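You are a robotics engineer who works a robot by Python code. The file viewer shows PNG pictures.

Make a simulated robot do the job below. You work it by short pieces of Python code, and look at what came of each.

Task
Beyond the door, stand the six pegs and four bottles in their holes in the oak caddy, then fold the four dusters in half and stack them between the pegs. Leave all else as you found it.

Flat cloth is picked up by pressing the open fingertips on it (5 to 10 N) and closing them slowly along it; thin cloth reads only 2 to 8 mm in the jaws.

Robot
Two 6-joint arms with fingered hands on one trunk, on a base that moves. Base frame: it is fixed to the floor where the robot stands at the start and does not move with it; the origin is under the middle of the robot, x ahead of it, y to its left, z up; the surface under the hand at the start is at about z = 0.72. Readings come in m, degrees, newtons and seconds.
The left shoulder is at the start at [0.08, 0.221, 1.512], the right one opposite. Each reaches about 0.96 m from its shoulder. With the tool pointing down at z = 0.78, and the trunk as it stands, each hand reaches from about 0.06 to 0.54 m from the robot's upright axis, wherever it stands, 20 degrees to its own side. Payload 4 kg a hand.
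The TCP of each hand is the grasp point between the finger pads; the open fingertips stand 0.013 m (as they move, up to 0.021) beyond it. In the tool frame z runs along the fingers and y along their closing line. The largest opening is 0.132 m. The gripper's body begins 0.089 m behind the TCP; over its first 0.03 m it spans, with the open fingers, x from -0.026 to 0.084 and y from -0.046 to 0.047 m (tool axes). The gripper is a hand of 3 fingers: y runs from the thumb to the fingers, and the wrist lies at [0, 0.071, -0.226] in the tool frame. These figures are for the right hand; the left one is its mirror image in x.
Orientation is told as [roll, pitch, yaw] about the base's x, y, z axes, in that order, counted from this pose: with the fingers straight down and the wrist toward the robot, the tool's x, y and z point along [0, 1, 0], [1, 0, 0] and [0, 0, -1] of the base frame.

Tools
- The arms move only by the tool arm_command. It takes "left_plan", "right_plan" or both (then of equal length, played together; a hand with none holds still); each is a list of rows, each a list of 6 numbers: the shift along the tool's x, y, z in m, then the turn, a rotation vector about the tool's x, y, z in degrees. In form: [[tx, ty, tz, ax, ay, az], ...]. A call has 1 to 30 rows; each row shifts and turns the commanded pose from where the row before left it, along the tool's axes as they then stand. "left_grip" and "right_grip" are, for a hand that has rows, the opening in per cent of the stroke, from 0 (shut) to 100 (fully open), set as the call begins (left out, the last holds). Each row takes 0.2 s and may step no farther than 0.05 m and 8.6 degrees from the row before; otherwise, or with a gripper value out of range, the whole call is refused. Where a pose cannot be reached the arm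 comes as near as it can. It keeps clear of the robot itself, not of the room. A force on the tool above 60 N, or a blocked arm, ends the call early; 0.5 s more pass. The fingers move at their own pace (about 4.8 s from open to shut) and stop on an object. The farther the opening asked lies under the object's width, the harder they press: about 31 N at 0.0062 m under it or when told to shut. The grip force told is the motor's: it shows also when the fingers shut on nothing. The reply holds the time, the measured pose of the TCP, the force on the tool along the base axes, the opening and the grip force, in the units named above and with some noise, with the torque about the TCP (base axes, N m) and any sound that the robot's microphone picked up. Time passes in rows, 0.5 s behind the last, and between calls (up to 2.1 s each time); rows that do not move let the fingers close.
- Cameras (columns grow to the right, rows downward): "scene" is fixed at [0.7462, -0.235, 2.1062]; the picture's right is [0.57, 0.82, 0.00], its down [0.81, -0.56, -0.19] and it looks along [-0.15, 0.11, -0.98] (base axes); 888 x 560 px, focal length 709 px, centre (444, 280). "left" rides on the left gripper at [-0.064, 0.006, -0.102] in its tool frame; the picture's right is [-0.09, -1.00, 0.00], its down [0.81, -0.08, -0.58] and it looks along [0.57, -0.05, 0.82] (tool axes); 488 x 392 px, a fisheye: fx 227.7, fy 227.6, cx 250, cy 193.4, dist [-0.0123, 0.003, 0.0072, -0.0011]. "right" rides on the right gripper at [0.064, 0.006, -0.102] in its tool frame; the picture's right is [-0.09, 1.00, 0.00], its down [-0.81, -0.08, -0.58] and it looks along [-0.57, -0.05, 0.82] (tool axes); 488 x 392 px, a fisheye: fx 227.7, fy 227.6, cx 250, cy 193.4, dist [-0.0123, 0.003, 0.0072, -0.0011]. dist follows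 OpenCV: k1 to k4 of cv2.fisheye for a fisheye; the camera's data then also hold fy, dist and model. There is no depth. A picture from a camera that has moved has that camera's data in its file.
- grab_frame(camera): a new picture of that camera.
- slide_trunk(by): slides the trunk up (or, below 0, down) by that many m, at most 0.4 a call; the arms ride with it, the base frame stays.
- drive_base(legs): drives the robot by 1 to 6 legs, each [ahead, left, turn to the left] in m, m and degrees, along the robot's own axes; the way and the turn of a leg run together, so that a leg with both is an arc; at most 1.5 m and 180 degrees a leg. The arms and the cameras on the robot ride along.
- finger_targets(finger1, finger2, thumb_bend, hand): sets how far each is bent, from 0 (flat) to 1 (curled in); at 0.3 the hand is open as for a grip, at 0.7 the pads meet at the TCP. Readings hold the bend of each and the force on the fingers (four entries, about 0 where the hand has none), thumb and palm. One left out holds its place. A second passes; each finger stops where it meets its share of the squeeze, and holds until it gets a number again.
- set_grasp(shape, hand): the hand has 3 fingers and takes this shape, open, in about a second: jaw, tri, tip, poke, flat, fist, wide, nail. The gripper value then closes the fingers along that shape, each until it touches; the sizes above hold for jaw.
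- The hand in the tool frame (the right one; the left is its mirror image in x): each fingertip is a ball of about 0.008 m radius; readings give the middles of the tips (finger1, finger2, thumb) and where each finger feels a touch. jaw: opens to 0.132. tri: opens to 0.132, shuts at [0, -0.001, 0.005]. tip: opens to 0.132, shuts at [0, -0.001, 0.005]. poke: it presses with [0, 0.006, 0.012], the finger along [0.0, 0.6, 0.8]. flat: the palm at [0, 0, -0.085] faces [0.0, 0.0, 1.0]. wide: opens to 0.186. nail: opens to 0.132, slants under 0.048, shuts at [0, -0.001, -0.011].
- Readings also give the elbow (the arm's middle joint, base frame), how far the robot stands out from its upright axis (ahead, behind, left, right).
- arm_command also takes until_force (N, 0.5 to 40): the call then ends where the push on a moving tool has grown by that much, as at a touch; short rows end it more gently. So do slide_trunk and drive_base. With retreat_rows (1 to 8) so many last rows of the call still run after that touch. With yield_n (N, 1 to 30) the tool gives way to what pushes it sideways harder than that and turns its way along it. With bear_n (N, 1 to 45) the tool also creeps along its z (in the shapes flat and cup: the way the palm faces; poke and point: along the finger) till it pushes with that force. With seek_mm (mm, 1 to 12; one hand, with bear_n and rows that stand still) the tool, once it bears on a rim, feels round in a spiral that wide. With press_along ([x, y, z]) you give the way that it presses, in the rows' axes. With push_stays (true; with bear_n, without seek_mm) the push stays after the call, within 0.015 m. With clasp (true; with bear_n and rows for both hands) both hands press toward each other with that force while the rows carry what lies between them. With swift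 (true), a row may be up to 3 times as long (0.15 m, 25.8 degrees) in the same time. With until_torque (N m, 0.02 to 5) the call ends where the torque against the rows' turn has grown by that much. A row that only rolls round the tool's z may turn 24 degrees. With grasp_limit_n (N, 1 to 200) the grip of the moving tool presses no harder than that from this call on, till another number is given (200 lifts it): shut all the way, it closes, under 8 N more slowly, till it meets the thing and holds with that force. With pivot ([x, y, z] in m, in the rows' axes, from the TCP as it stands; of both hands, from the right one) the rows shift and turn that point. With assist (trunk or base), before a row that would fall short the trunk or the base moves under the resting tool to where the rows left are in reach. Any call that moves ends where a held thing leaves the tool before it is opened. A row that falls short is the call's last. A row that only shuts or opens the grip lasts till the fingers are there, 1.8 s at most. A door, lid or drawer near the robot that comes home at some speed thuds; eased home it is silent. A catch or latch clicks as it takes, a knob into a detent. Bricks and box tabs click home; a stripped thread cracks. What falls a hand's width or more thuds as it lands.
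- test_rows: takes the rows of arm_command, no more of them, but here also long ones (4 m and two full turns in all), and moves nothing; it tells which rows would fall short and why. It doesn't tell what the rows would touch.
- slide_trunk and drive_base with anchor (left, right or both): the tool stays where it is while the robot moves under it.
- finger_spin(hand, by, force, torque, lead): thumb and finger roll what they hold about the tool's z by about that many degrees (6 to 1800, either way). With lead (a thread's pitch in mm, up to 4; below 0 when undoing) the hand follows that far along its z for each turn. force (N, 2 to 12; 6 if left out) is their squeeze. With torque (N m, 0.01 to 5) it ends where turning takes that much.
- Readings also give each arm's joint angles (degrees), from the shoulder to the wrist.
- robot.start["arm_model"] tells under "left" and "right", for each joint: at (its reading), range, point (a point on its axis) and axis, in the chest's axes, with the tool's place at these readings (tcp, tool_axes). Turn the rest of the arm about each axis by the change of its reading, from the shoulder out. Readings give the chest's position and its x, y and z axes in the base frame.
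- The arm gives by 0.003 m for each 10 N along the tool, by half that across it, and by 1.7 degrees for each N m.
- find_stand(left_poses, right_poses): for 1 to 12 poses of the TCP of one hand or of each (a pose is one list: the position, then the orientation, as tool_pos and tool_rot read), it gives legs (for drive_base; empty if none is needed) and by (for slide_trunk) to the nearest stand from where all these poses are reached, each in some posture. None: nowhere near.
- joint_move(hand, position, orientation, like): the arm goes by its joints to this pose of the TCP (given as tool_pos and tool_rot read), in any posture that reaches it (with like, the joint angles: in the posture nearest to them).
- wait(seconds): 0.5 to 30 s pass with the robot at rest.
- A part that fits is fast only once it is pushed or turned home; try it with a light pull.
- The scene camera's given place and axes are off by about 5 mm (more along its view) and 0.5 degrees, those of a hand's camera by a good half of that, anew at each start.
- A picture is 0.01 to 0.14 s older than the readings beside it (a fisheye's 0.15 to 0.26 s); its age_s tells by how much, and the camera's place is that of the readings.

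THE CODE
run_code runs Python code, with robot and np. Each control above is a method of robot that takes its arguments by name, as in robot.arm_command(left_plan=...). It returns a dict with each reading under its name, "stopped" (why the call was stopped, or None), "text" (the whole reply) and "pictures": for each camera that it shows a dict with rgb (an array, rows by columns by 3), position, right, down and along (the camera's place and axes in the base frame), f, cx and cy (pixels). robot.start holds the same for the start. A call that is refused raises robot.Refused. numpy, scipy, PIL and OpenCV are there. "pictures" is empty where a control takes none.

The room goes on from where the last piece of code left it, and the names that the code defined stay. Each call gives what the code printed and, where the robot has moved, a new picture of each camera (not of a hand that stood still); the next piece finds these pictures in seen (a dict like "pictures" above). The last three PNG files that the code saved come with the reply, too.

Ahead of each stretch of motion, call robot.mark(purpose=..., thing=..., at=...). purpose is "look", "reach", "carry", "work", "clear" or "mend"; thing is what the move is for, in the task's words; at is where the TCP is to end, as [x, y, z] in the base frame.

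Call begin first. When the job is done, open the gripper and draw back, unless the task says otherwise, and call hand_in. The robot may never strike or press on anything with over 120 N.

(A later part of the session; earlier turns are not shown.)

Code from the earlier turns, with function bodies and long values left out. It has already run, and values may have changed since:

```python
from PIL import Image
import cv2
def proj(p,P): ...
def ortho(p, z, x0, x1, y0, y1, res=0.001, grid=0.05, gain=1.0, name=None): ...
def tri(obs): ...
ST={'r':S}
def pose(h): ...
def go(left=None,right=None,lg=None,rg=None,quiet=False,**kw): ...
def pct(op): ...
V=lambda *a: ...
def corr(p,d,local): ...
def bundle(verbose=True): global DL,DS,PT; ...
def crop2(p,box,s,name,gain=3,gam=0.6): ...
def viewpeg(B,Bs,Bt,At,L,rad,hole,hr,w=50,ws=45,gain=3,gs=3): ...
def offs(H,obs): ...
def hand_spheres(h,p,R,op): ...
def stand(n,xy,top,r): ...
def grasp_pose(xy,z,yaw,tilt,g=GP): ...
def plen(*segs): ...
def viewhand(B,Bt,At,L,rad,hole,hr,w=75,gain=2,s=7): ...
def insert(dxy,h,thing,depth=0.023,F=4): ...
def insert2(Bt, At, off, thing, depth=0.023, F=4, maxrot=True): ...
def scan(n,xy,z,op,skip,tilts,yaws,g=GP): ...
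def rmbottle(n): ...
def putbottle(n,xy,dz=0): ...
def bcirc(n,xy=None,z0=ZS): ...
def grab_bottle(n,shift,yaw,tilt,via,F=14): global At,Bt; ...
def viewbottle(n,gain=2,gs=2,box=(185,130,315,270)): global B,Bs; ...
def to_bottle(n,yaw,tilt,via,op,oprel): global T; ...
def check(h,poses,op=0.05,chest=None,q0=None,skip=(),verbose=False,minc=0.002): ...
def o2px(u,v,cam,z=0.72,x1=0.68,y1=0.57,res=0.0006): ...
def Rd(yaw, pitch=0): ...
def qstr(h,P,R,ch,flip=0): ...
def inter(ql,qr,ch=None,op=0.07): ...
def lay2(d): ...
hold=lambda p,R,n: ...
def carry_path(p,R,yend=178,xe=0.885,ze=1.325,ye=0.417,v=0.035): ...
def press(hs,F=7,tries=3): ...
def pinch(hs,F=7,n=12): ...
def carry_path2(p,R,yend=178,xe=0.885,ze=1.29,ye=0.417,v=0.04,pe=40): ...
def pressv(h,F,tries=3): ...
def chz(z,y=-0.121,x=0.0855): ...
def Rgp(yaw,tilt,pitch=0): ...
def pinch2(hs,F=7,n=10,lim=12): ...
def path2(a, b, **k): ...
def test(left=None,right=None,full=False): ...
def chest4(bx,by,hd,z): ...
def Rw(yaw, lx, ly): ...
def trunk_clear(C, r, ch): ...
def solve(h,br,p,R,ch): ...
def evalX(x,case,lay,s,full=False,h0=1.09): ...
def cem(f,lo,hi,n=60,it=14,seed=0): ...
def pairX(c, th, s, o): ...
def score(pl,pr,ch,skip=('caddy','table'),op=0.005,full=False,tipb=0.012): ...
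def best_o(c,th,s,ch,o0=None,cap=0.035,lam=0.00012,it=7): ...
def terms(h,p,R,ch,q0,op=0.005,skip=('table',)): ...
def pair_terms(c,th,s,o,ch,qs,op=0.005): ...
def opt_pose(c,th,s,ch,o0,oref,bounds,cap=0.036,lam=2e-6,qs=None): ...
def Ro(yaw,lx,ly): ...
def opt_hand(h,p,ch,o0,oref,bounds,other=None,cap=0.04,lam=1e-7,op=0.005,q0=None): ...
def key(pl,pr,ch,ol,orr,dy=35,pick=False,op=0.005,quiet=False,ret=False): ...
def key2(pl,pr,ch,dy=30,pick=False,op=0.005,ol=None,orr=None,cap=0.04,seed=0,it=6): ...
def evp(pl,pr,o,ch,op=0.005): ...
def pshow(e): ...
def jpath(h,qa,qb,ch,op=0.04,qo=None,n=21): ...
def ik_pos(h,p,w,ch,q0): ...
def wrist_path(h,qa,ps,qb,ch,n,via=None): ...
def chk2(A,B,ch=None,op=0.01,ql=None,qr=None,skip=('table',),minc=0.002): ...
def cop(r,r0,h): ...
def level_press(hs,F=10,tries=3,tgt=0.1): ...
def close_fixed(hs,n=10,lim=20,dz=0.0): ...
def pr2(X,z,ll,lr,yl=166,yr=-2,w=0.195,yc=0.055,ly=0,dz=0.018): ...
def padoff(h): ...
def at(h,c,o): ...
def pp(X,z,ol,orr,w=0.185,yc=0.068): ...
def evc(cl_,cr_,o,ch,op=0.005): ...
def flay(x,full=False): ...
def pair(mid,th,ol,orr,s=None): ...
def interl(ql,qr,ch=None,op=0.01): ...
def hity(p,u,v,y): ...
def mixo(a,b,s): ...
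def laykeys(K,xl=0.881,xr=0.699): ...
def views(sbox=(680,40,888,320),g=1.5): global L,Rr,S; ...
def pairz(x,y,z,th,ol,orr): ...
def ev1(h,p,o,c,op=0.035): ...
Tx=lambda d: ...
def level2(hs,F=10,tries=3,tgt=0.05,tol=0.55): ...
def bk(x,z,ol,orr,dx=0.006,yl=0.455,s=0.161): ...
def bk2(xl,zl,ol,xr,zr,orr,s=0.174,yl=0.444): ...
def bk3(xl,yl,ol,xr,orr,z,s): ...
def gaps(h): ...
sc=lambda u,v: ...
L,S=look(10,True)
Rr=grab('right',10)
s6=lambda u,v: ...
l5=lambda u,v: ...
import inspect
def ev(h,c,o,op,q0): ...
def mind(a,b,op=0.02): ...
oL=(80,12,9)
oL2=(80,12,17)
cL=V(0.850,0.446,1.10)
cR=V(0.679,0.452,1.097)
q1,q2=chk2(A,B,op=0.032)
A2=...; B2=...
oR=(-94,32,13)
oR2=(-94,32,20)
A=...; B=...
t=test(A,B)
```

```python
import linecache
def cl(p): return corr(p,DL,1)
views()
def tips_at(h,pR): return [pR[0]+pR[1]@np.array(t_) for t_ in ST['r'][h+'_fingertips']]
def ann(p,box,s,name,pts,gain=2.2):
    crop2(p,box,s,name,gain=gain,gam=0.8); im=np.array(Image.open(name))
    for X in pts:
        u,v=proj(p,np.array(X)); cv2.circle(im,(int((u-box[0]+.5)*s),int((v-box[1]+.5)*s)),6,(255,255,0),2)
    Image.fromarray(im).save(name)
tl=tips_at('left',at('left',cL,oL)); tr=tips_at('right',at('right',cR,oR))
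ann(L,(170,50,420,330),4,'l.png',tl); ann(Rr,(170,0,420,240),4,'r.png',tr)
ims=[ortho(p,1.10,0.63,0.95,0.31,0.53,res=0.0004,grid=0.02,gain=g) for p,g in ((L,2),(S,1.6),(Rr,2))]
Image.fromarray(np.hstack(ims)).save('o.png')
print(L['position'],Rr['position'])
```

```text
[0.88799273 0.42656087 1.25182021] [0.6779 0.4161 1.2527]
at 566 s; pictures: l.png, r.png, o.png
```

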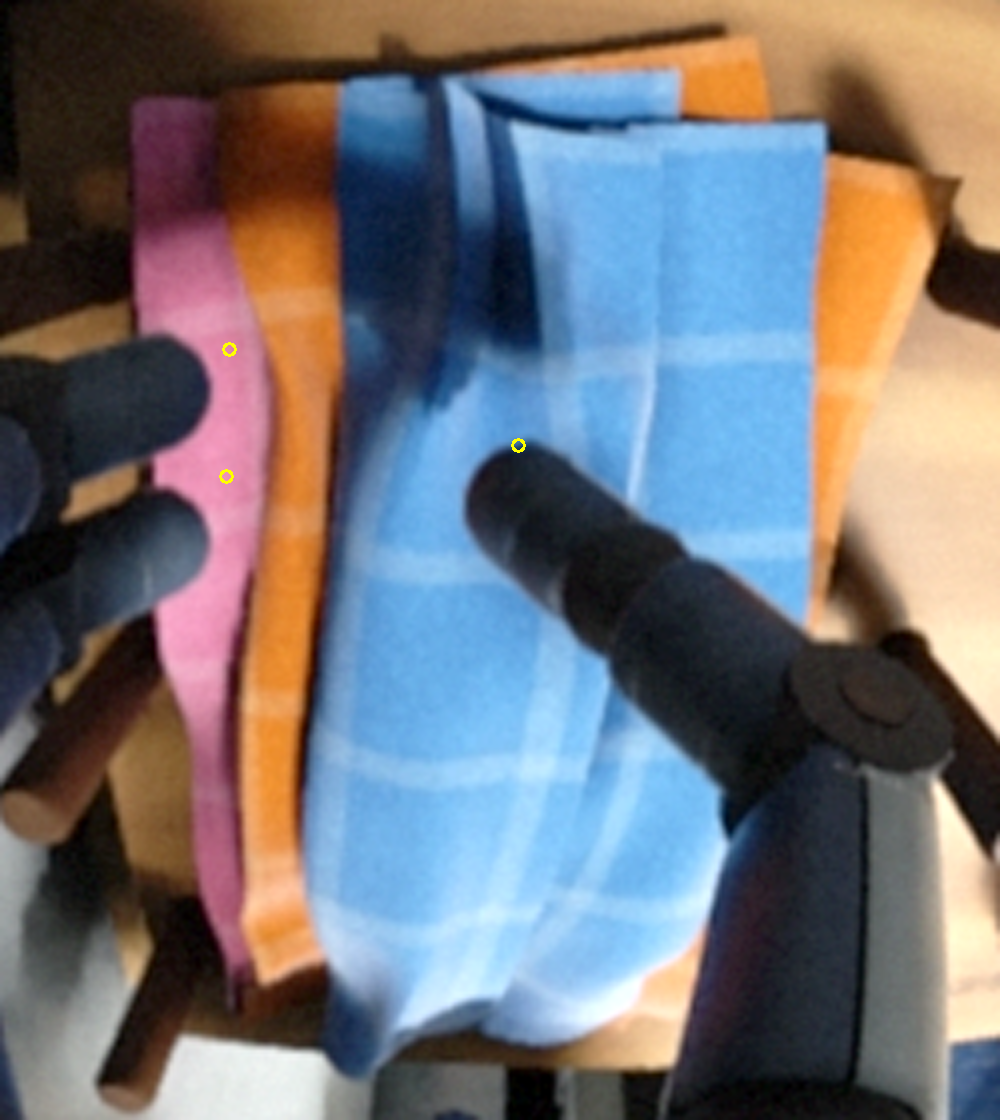

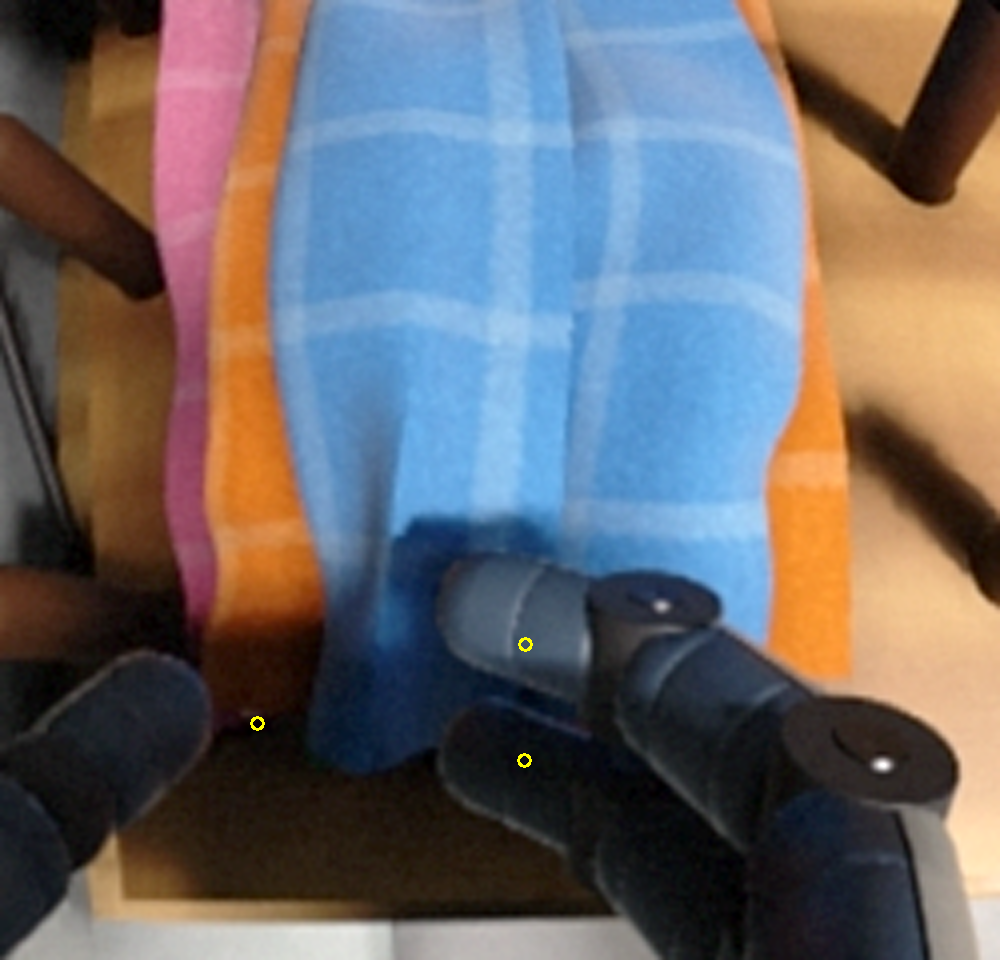

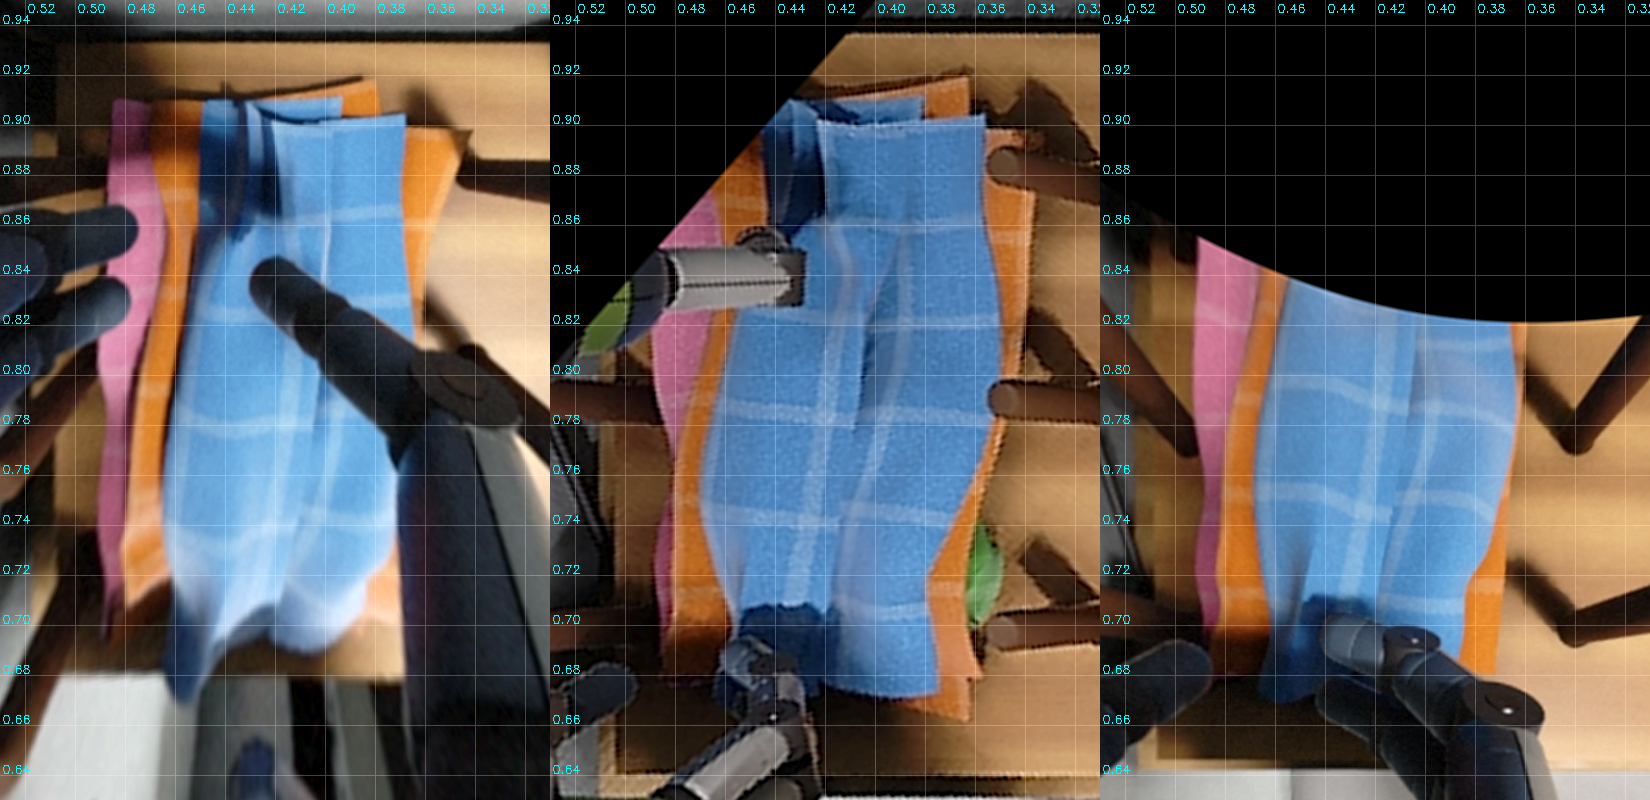

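```python
cL=V(0.854,0.442,1.101); cR=V(0.681,0.454,1.097)
A,B=path2([pose('left'),at('left',cL+V(0,0,0.018),oL),at('left',cL,oL)],[pose('right'),at('right',cR+V(0,0,0.018),oR),at('right',cR,oR)],v=0.009)
chk2(A,B,op=0.03); t=test(A,B); assert 'every row' in t
r0=ST['r']
r=go(left=A,right=B,lg=pct(0.027),rg=pct(0.028),until_force=5)
if r['stopped'] is None:
    close_fixed(['left','right'],n=5,lim=20)
    print(gaps('left'),gaps('right'))
views()
```

```text
left: n=6 ik_err=0.0018 jmargin=10 maxjstep=6 clear=(0.018, 'caddy', 23, 5) qend=[  7.  67.  12.  31. -80.  64.]
right: n=6 ik_err=0.0001 jmargin=57 maxjstep=1 clear=(0.006, 'caddy', 15, 5) qend=[-42.  32.  67.  29. -42. 112.]
between arms 0.019
  trunk [np.float64(0.381), np.float64(0.188)] j6 -90.0 -47.0 j7 70.0 115.0 j4 12.0 67.0
every row is in reach
left fingertips at the last pose, as now bent (base frame): [[0.869, 0.464, 1.108], [0.846, 0.469, 1.104], [0.849, 0.417, 1.097]]
right fingertips at the last pose, as now bent (base frame): [[0.691, 0.43, 1.097], [0.671, 0.433, 1.085], [0.68, 0.476, 1.103]]
t=569.0 stop=None
 left: p=[0.8537, 0.4412, 1.1055] rot=[-10.5, -10.8, 81.2] F=[0.7, 0.6, 1.2] open=0.0265 gf=0.0 q=[7.0, 68.0, 9.0, 31.0, -78.0, 63.0]
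 right: p=[0.6783, 0.4528, 1.1008] rot=[31.6, 14.4, -90.1] F=[-0.6, 0.1, 0.3] open=0.0293 gf=0.1 q=[-42.0, 32.0, 67.0, 28.0, -42.0, 112.0]
t=571.8 stop=None
 left: p=[0.8536, 0.4413, 1.1056] rot=[-10.4, -10.8, 81.1] F=[-1.1, 0.6, 1.2] open=0.0 gf=20.4 q=[7.0, 68.0, 9.0, 31.0, -79.0, 63.0]
 right: p=[0.679, 0.4529, 1.1005] rot=[31.6, 14.4, -90.1] F=[1.2, 0.0, 0.3] open=0.0 gf=19.9 q=[-42.0, 32.0, 67.0, 28.0, -42.0, 112.0]
[[-0.0124, -0.0004, 0.0039], [0.0122, 0.0052, 0.0056], [-0.0006, -0.0051, 0.0043]]
[[0.0112, 0.0043, 0.0066], [-0.0123, 0.0032, 0.0055], [0.0, -0.0074, 0.0054]]
[0.0127 0.0165] [0.0162 0.0162]
at 572 s; pictures: scene, right, left, s.png, l.png, r.png
```

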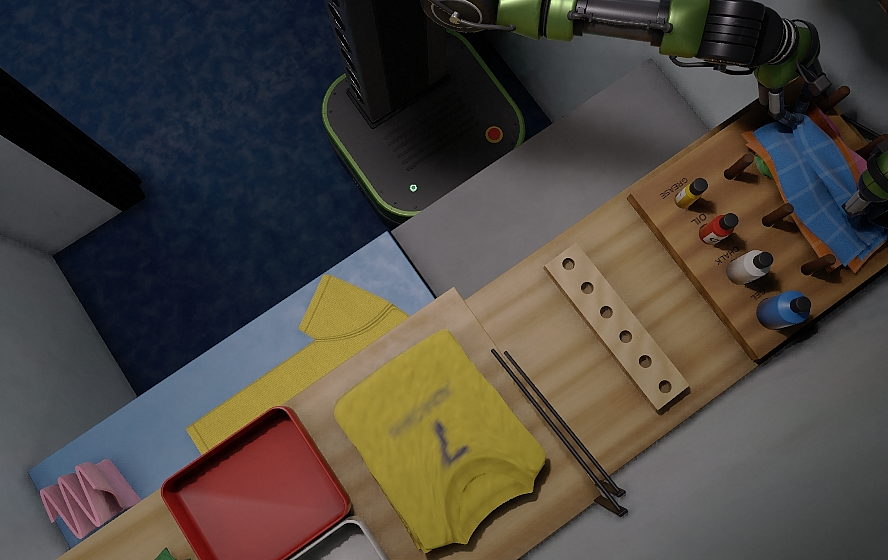

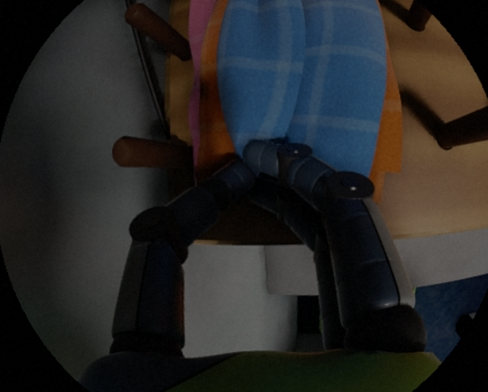

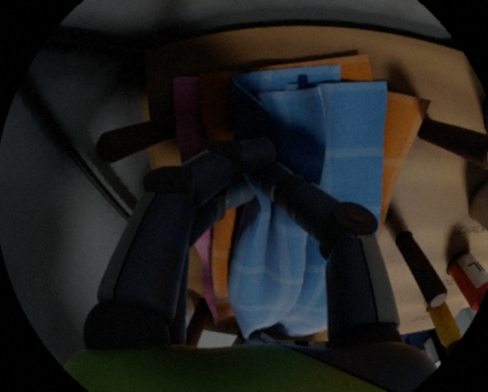

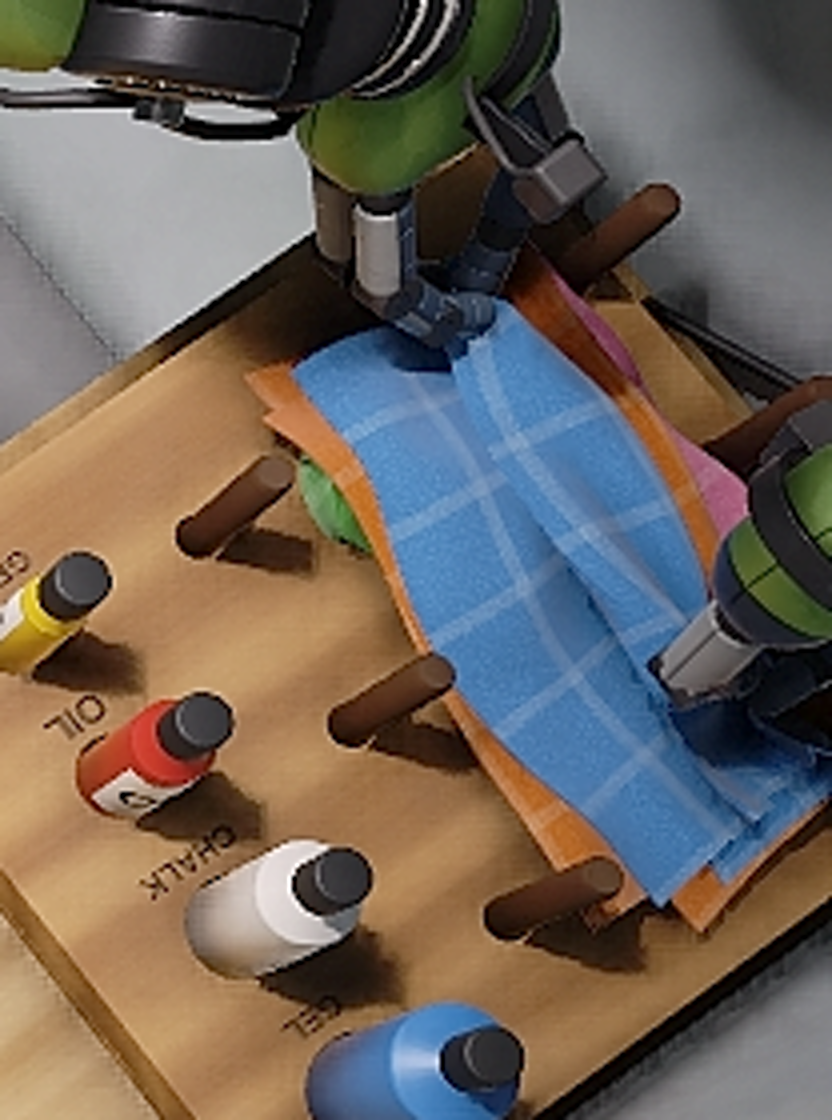

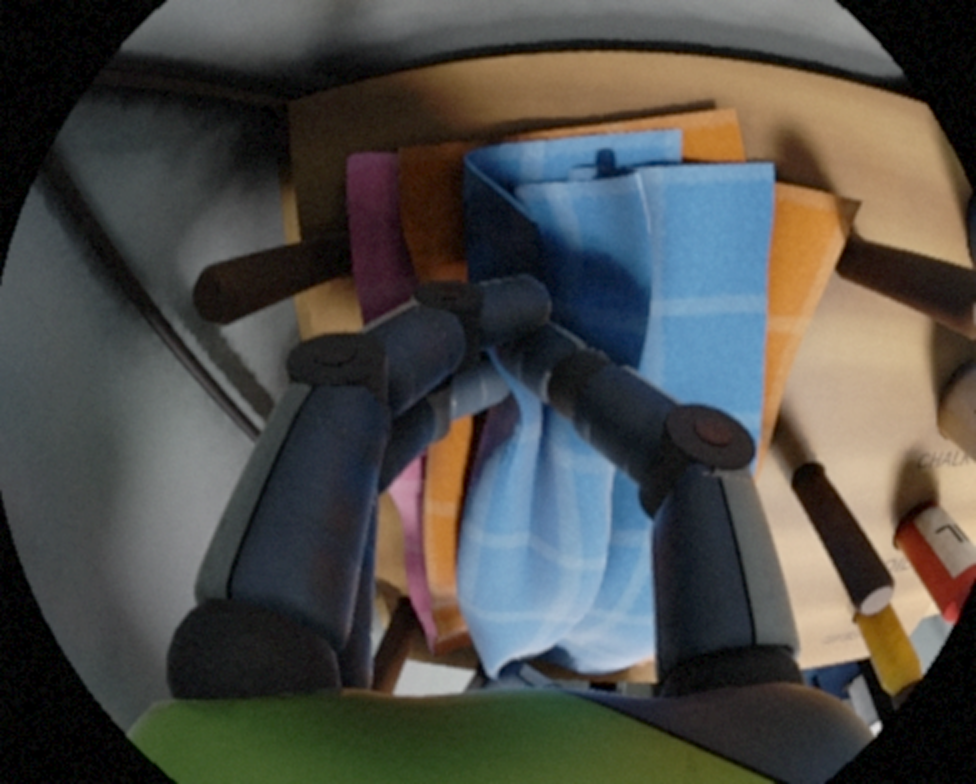

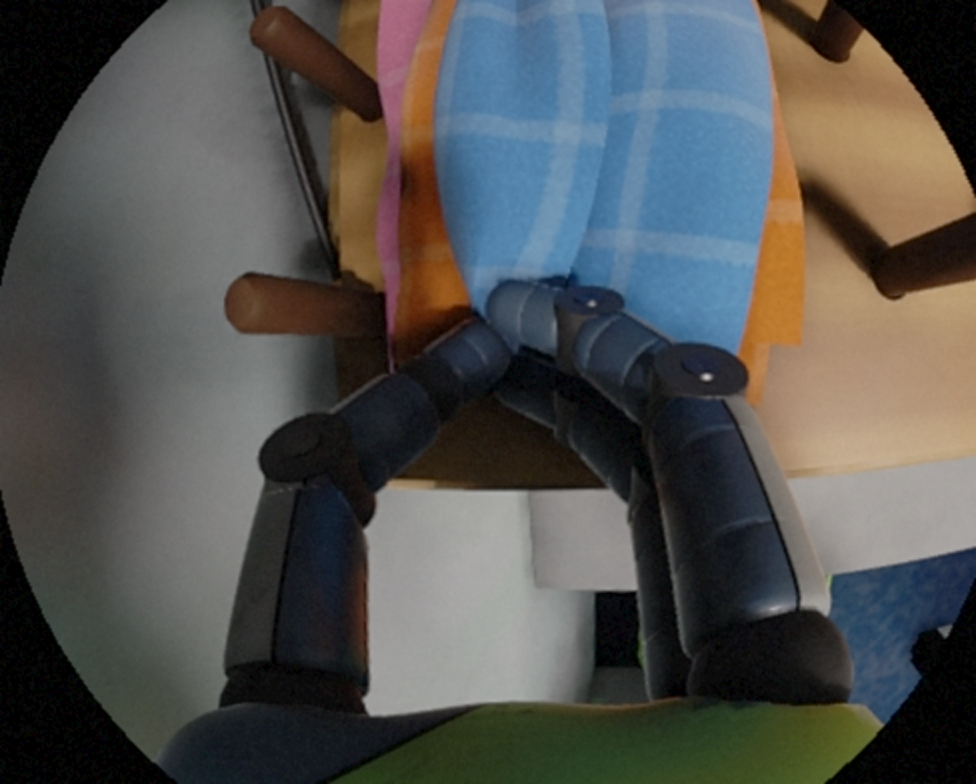

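```python
A,B=path2([pose('left'),at('left',cL+V(-0.002,0.010,0.016),(80,13,12)),at('left',cL+V(-0.007,0.037,0.018),(80,13,17))],[pose('right'),at('right',cR+V(-0.001,0.008,0.017),(-94,32,15)),at('right',cR+V(-0.004,0.028,0.02),oR2)],v=0.006)
chk2(A,B,op=0.002); t=test(A,B); assert 'every row' in t
robot.mark(purpose='work',thing='blue duster',at=[0.847,0.479,1.119])
r=go(left=A,right=B)
print(gaps('left'),gaps('right'))
views()
```

```text
left: n=9 ik_err=0.7524 jmargin=0 maxjstep=234 clear=(-0.045, 'wallL', 34, 2) qend=[   3.   71.   16.   24.  -80. -172.]
Traceback (most recent call last):
  File "code232", line 2, in <module>
    chk2(A,B,op=0.002); t=test(A,B); assert 'every row' in t
    ~~~~^^^^^^^^^^^^^^
  File "code137", line 4, in chk2
    q1=check('left',A,op,chest=ch,q0=ql,skip=skip,minc=minc); q2=check('right',B,op,chest=ch,q0=qr,skip=skip,minc=minc); inter(q1,q2,ch=ch,op=op)
  File "code60", line 12, in check
    if minc is not None: assert worst[0]>=minc and me<0.002, 'path check failed'
                                ^^^^^^^^^^^^^^^^^^^^^^^^^^^
AssertionError: path check failed
at 572 s; pictures: none, as the robot has not moved
```

```python
seed=np.array([7,60,30,30,-88,68.])
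A,B=path2([pose('left'),at('left',cL+V(-0.002,0.010,0.016),(80,13,12)),at('left',cL+V(-0.007,0.037,0.018),(80,14,17))],[pose('right'),at('right',cR+V(-0.001,0.008,0.017),(-94,32,15)),at('right',cR+V(-0.004,0.028,0.02),oR2)],v=0.006)
chk2(A[1:],B[1:],op=0.002,ql=seed,minc=None); t=test(A,B)
```

```text
left: n=8 ik_err=0.0001 jmargin=19 maxjstep=9 clear=(0.012, 'hL2', 14, 7) qend=[  7.  56.  37.  23. -90.  70.]
right: n=8 ik_err=0.0001 jmargin=60 maxjstep=2 clear=(0.013, 'hL0', 23, 7) qend=[-42.  32.  66.  38. -39. 107.]
between arms 0.014
  trunk [np.float64(0.368), np.float64(0.189)] j6 -90.0 -42.0 j7 70.0 112.0 j4 21.0 66.0
every row is in reach
left fingertips at the last pose, as now bent (base frame): [[0.857, 0.477, 1.122], [0.836, 0.488, 1.118], [0.845, 0.475, 1.119]]
right fingertips at the last pose, as now bent (base frame): [[0.687, 0.476, 1.12], [0.667, 0.48, 1.109], [0.676, 0.488, 1.119]]
at 572 s; pictures: scene
```

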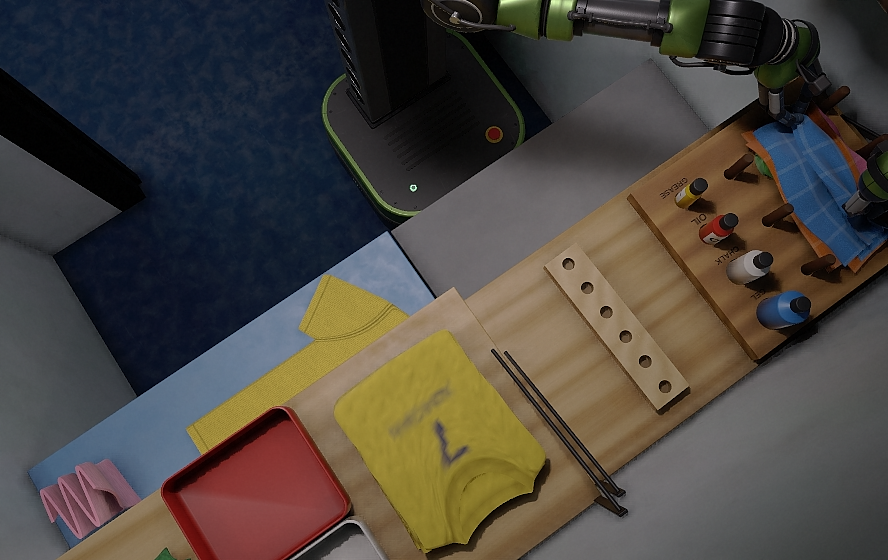

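```python
cL2=cL+V(-0.006,0.033,0.018); cR2=cR+V(-0.004,0.019,0.02); oL2=(80,14,16); oR2=(-94,32,18)
A,B=path2([pose('left'),at('left',cL+V(-0.002,0.010,0.016),(80,13,12)),at('left',cL2,oL2)],[pose('right'),at('right',cR+V(-0.001,0.006,0.017),(-94,32,15)),at('right',cR2,oR2)],v=0.006)
t=test(A,B); assert 'every row' in t
robot.mark(purpose='work',thing='blue duster',at=[float(x) for x in cL2])
r=go(left=A,right=B)
print(gaps('left'),gaps('right'))
views()
```

```text
every row is in reach
left fingertips at the last pose, as now bent (base frame): [[0.859, 0.472, 1.122], [0.837, 0.483, 1.118], [0.846, 0.471, 1.119]]
right fingertips at the last pose, as now bent (base frame): [[0.687, 0.467, 1.121], [0.667, 0.47, 1.109], [0.676, 0.479, 1.119]]
t=574.3 stop=None
 left: p=[0.8462, 0.4741, 1.124] rot=[-11.1, -18.2, 81.6] F=[0.5, 0.2, 0.6] open=0.0 gf=19.7 q=[7.0, 55.0, 39.0, 24.0, -91.0, 70.0]
 right: p=[0.6743, 0.4711, 1.1207] rot=[32.1, 19.3, -88.5] F=[-0.4, 0.3, 0.2] open=0.0 gf=20.2 q=[-42.0, 32.0, 69.0, 34.0, -40.0, 110.0]
[0.0127 0.0154] [0.0162 0.0162]
at 574 s; pictures: scene, right, left, s.png, l.png, r.png
```

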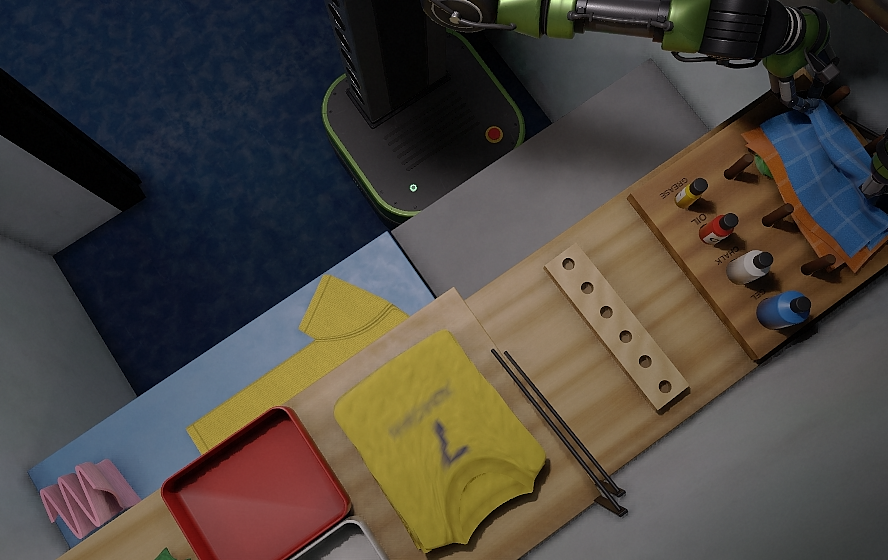

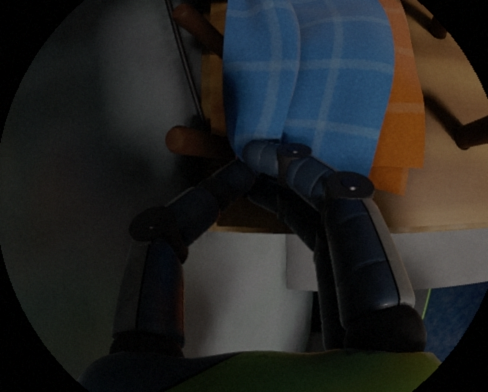

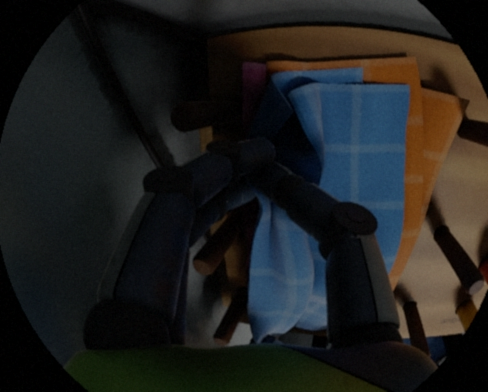

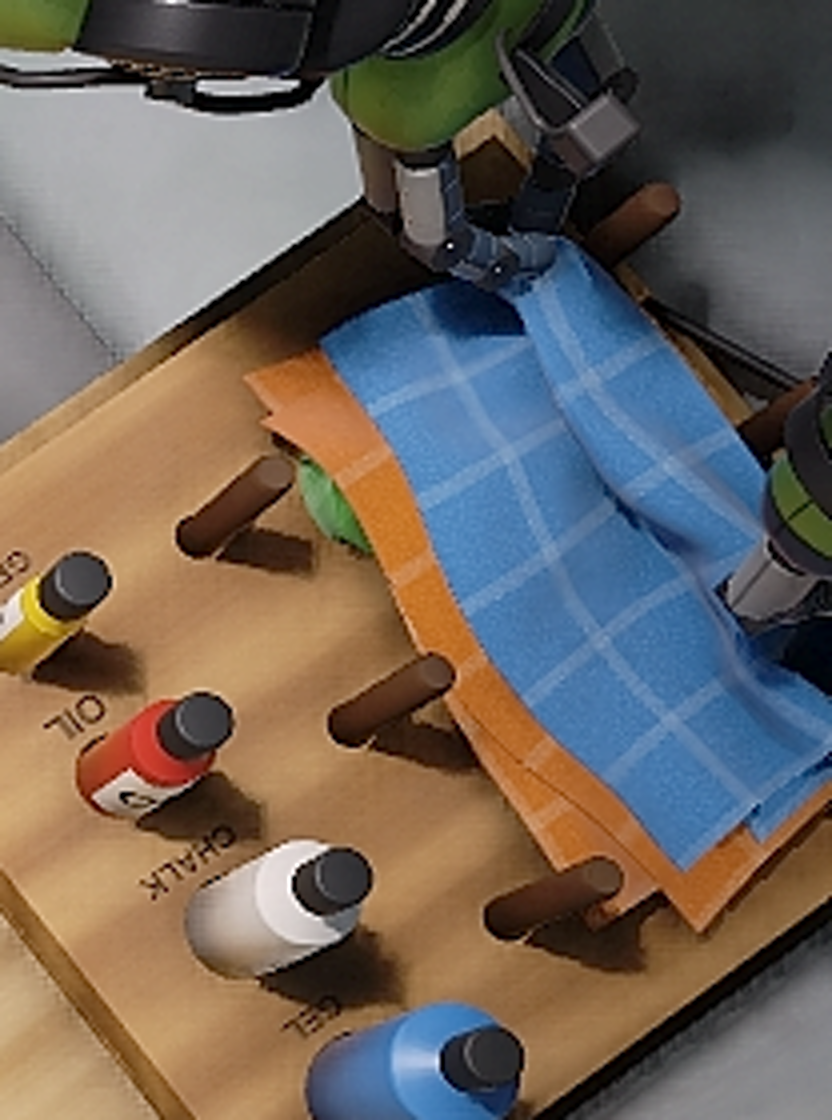

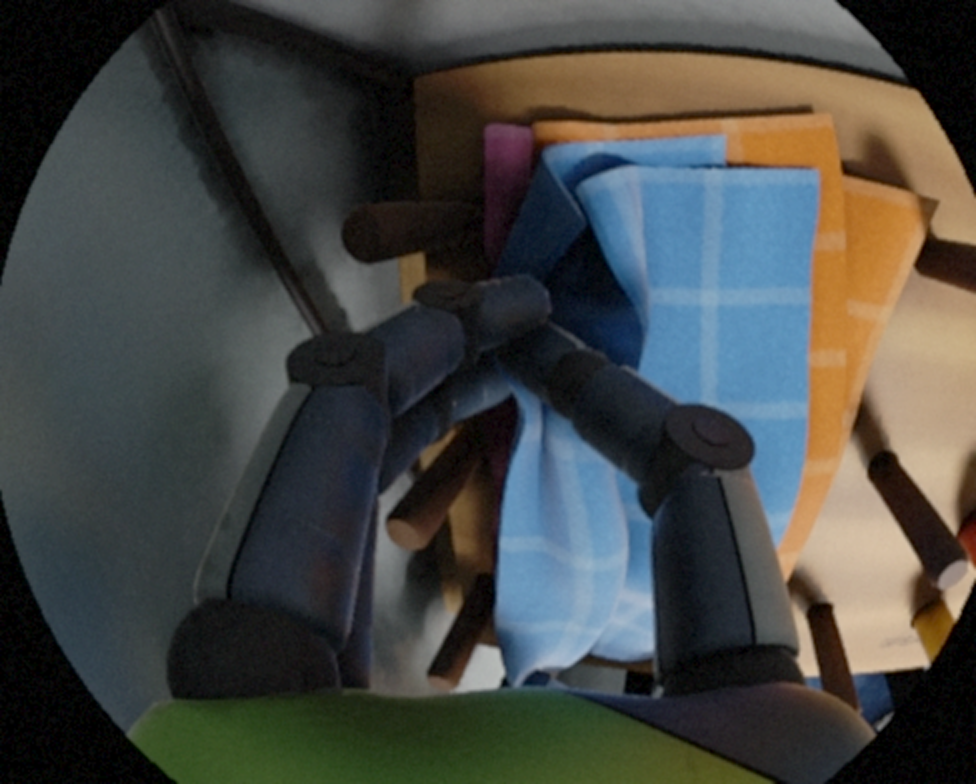

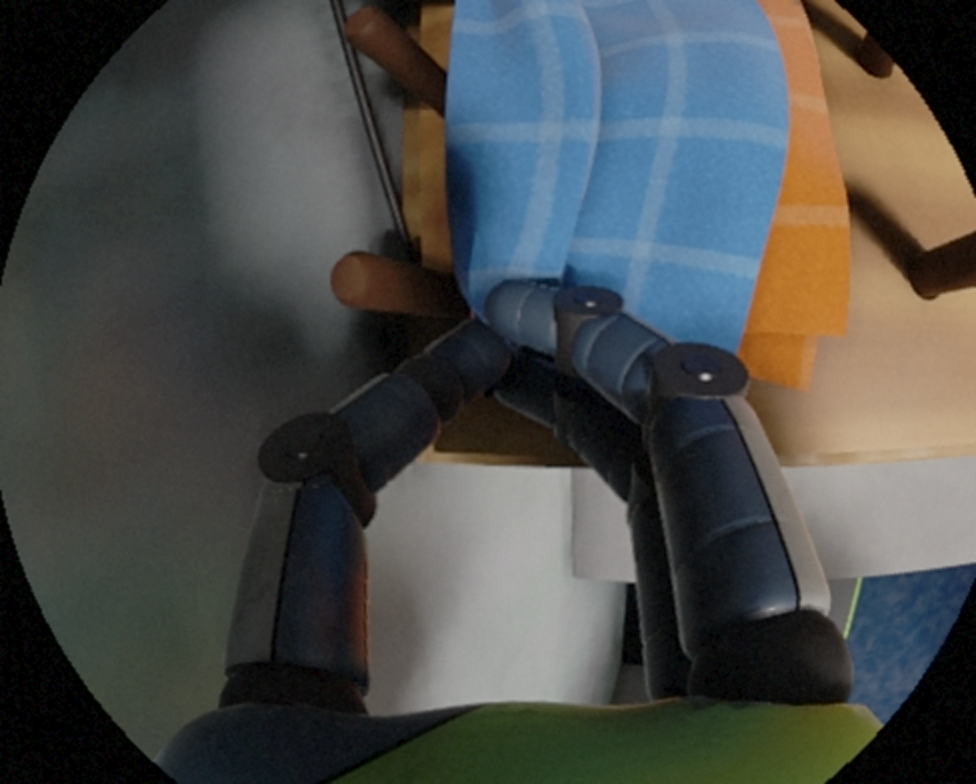

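```python
sp=lambda u,v:(S,680+(u+.5)/4-.5,40+(v+.5)/4-.5); rp=lambda u,v:(Rr,(u+.5)/2-.5,(v+.5)/2-.5); lp=lambda u,v:(L,(u+.5)/2-.5,(v+.5)/2-.5)
for n,o_ in [('edge2',[sp(420,503),rp(785,143)]),('5th2',[sp(510,452),rp(665,127)]),('4th2',[sp(593,383),rp(550,132)]),('mid2',[sp(670,342),rp(452,130)]),
 ('edge3',[sp(465,610),rp(775,48)]),('5th3',[sp(550,555),rp(672,35)]),('4th3',[sp(668,463),rp(535,8)]),
 ('edge1',[sp(370,412),rp(755,265)]),('5th1',[sp(460,378),rp(645,250)]),
 ('edge5',[sp(597,785),lp(812,298)]),('5th5',[sp(672,720),lp(710,296)]),('edge4',[sp(525,700),lp(808,412)]),('5th4',[sp(598,638),lp(708,410)]),('corner top',[sp(682,868),lp(818,170)]),('corner bot',[sp(762,842),lp(725,135)])]:
    X,e_=tri(o_); print(n,X.round(3),e_)
ims=[ortho(p,1.10,0.63,0.95,0.31,0.53,res=0.0004,grid=0.02,gain=g) for p,g in ((L,2),(S,1.6),(Rr,2))]
Image.fromarray(np.hstack(ims)).save('o.png')
crop2(L,(200,40,440,345),4,'l.png',gain=2.6,gam=0.7)
```

```text
edge2 [0.738 0.386 1.1  ] [array([0.3, 0.1]), array([0.4, 0.7])]
5th2 [0.742 0.423 1.106] [array([0.7, 0.1]), array([1. , 1.1])]
4th2 [0.738 0.455 1.121] [array([ 0.1, -0. ]), array([0.1, 0.1])]
mid2 [0.742 0.481 1.129] [array([-0.6,  0.2]), array([-1.3, -0.4])]
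edge3 [0.779 0.377 1.094] [array([0.5, 0.1]), array([0.6, 0.7])]
5th3 [0.781 0.413 1.101] [array([ 1.1, -0. ]), array([1.7, 1.3])]
4th3 [0.778 0.452 1.13 ] [array([ 0.9, -0.3]), array([1.9, 0.7])]
edge1 [0.7   0.4   1.091] [array([1. , 0.6]), array([0.9, 2.6])]
5th1 [0.708 0.435 1.093] [array([0., 0.]), array([0.1, 0.1])]
edge5 [0.859 0.38  1.082] [array([0., 0.]), array([-0.,  0.])]
5th5 [0.856 0.417 1.084] [array([0.1, 0.4]), array([-0.3,  0.9])]
edge4 [0.819 0.376 1.087] [array([0.1, 0.4]), array([-0.4,  0.8])]
5th4 [0.817 0.414 1.086] [array([0. , 0.6]), array([-0.7,  1.1])]
corner top [0.901 0.382 1.087] [array([0.3, 0.3]), array([-0. ,  0.9])]
corner bot [0.909 0.413 1.086] [array([-0.1, -0.1]), array([-0. , -0.3])]
at 574 s; pictures: o.png, l.png
```

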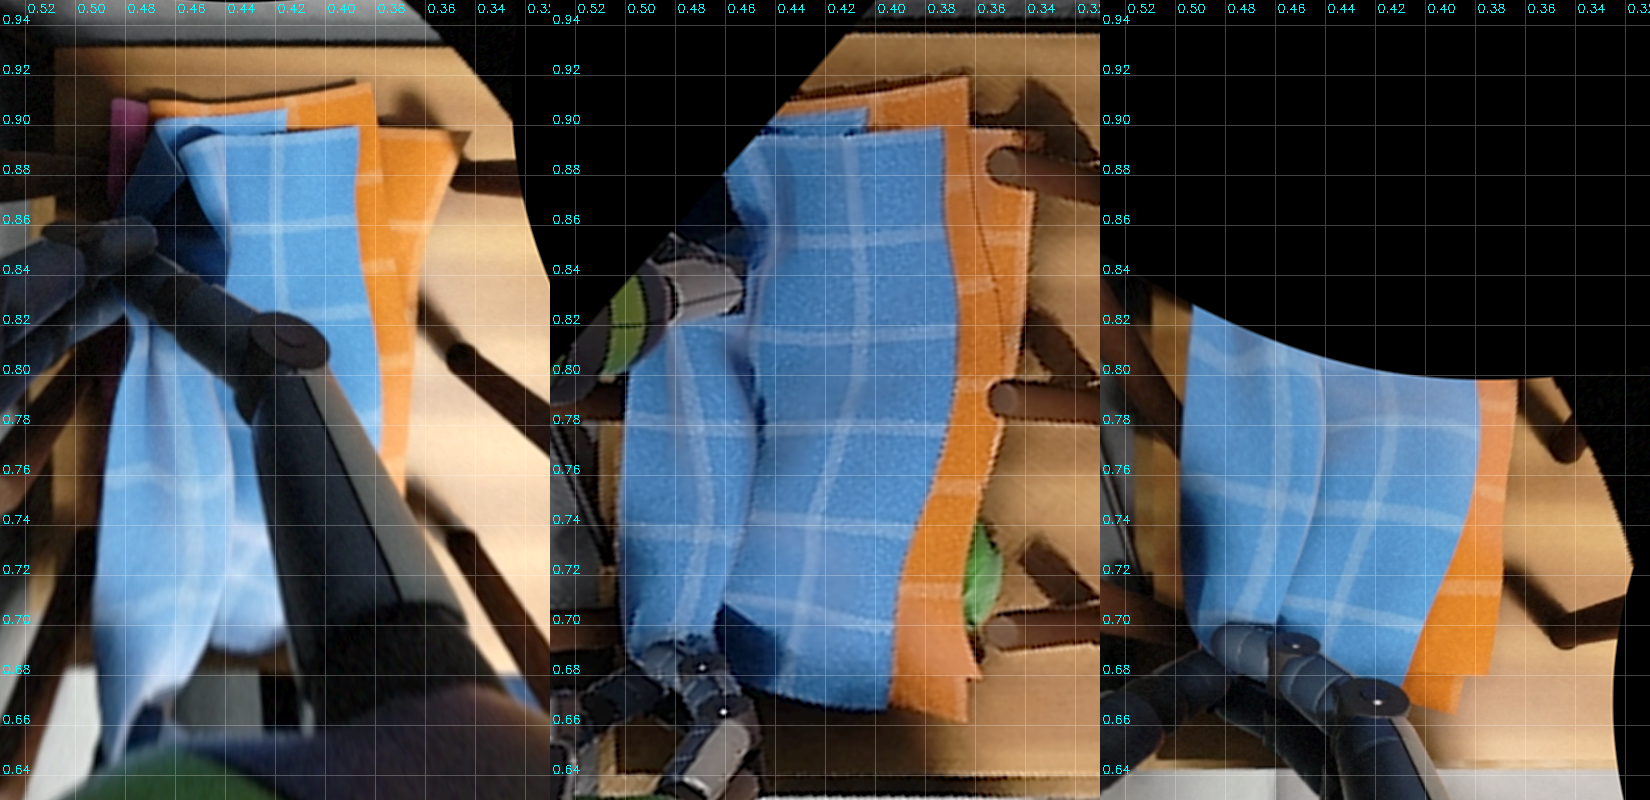

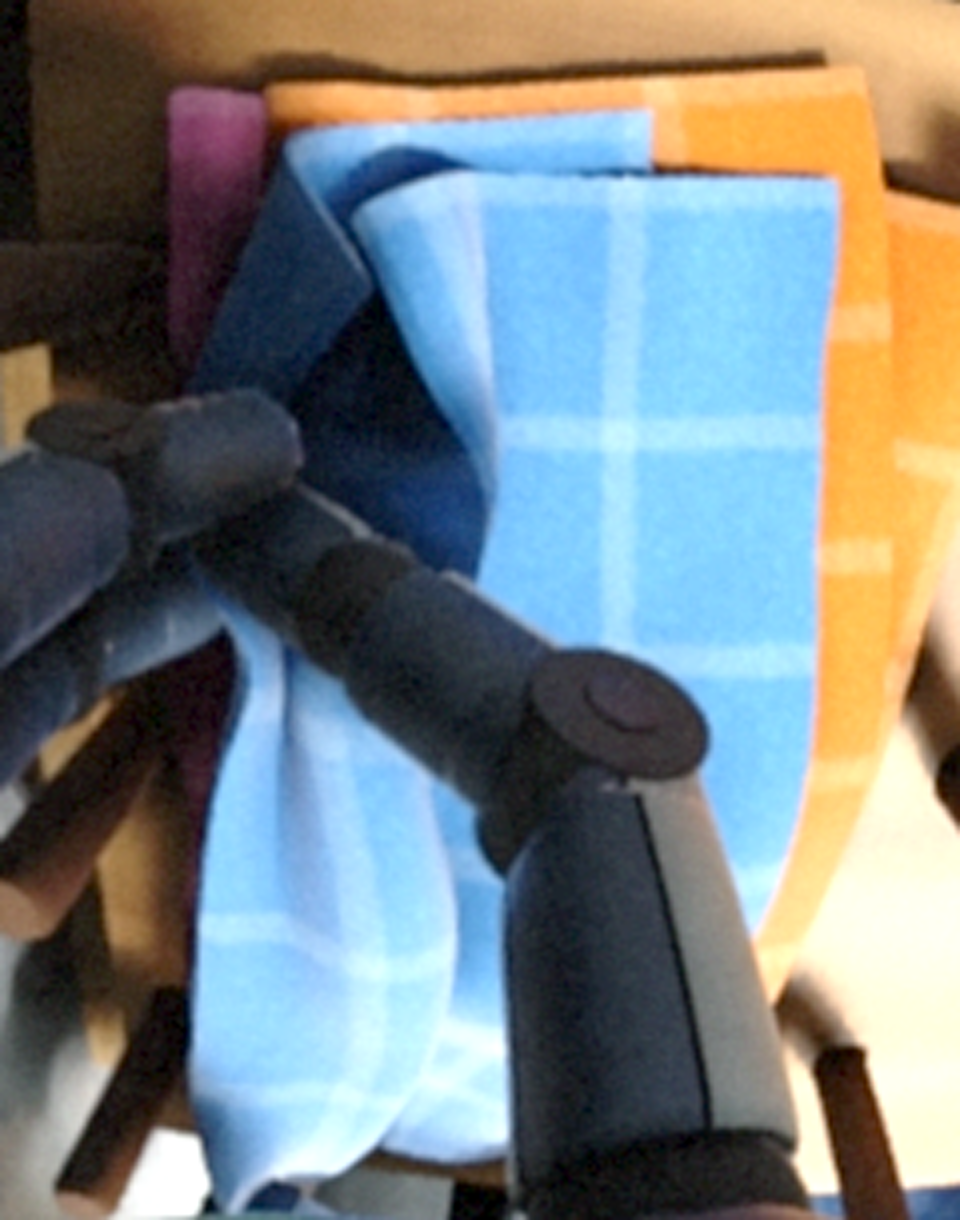

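```python
KL=[pose('left'),at('left',V(0.848,0.448,1.165),(80,15,12)),at('left',V(0.849,0.412,1.195),(80,16,9)),at('left',V(0.851,0.378,1.228),(80,17,6))]
KR=[pose('right'),at('right',V(0.677,0.448,1.160),(-94,32,22)),at('right',V(0.678,0.412,1.190),(-94,31,24)),at('right',V(0.680,0.378,1.222),(-94,30,24))]
A,B=path2(KL,KR,v=0.016)
q1,q2=chk2(A,B,op=0.002,minc=None); print(interl(q1,q2,op=0.002)); t=test(A,B)
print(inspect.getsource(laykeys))
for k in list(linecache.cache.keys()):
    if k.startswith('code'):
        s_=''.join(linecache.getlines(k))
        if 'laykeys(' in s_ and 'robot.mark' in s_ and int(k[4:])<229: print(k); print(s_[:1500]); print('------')
```

```text
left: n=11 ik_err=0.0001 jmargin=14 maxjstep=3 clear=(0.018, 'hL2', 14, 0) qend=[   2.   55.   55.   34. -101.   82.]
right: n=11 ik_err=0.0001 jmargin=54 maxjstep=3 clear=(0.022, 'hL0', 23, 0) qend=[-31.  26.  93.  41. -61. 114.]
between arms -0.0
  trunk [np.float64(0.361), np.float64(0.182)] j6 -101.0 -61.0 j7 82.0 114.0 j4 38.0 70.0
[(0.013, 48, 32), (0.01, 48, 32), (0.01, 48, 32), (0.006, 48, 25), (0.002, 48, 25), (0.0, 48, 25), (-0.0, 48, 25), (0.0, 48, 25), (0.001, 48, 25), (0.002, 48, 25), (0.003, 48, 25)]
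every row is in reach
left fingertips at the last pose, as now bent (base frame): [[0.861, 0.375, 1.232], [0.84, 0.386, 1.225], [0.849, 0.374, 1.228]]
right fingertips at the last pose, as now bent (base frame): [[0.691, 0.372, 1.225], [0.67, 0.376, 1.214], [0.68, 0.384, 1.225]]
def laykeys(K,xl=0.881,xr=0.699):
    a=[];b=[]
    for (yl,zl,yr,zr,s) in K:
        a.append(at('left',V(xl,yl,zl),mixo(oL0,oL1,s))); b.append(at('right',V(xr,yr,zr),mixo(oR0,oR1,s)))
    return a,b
at 574 s; pictures: scene
```

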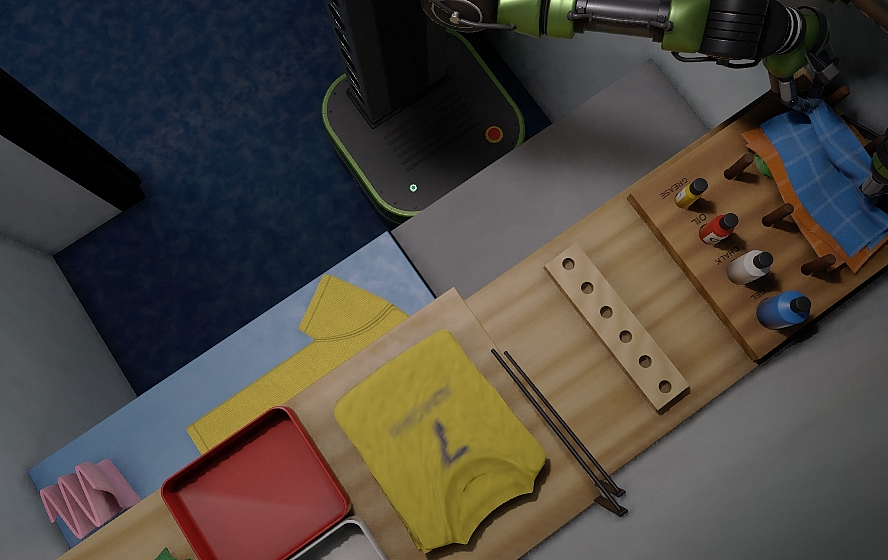

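```python
KL=[pose('left'),at('left',V(0.848,0.448,1.165),(80,14,9)),at('left',V(0.849,0.412,1.195),(80,15,4)),at('left',V(0.851,0.378,1.228),(80,16,1))]
KR=[pose('right'),at('right',V(0.677,0.448,1.160),(-94,33,24)),at('right',V(0.678,0.412,1.190),(-94,33,26)),at('right',V(0.680,0.378,1.222),(-94,33,26))]
A,B=path2(KL,KR,v=0.016)
q1,q2=chk2(A,B,op=0.002,minc=None); print(interl(q1,q2,op=0.002)); t=test(A,B)
```

```text
left: n=11 ik_err=0.0000 jmargin=14 maxjstep=2 clear=(0.018, 'hL2', 14, 0) qend=[   4.   56.   53.   39. -101.   81.]
right: n=11 ik_err=0.0001 jmargin=52 maxjstep=3 clear=(0.022, 'hL0', 23, 0) qend=[-31.  24.  95.  43. -57. 110.]
between arms 0.013
  trunk [np.float64(0.366), np.float64(0.176)] j6 -101.0 -57.0 j7 81.0 110.0 j4 38.0 70.0
[(0.015, 48, 32), (0.017, 48, 32), (0.017, 48, 25), (0.015, 48, 25), (0.013, 48, 25), (0.013, 48, 25), (0.014, 48, 25), (0.015, 48, 25), (0.016, 48, 25), (0.017, 48, 25), (0.018, 48, 25)]
every row is in reach
left fingertips at the last pose, as now bent (base frame): [[0.861, 0.376, 1.232], [0.84, 0.386, 1.225], [0.849, 0.374, 1.228]]
right fingertips at the last pose, as now bent (base frame): [[0.691, 0.372, 1.225], [0.67, 0.376, 1.213], [0.679, 0.383, 1.225]]
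at 574 s; pictures: scene
```

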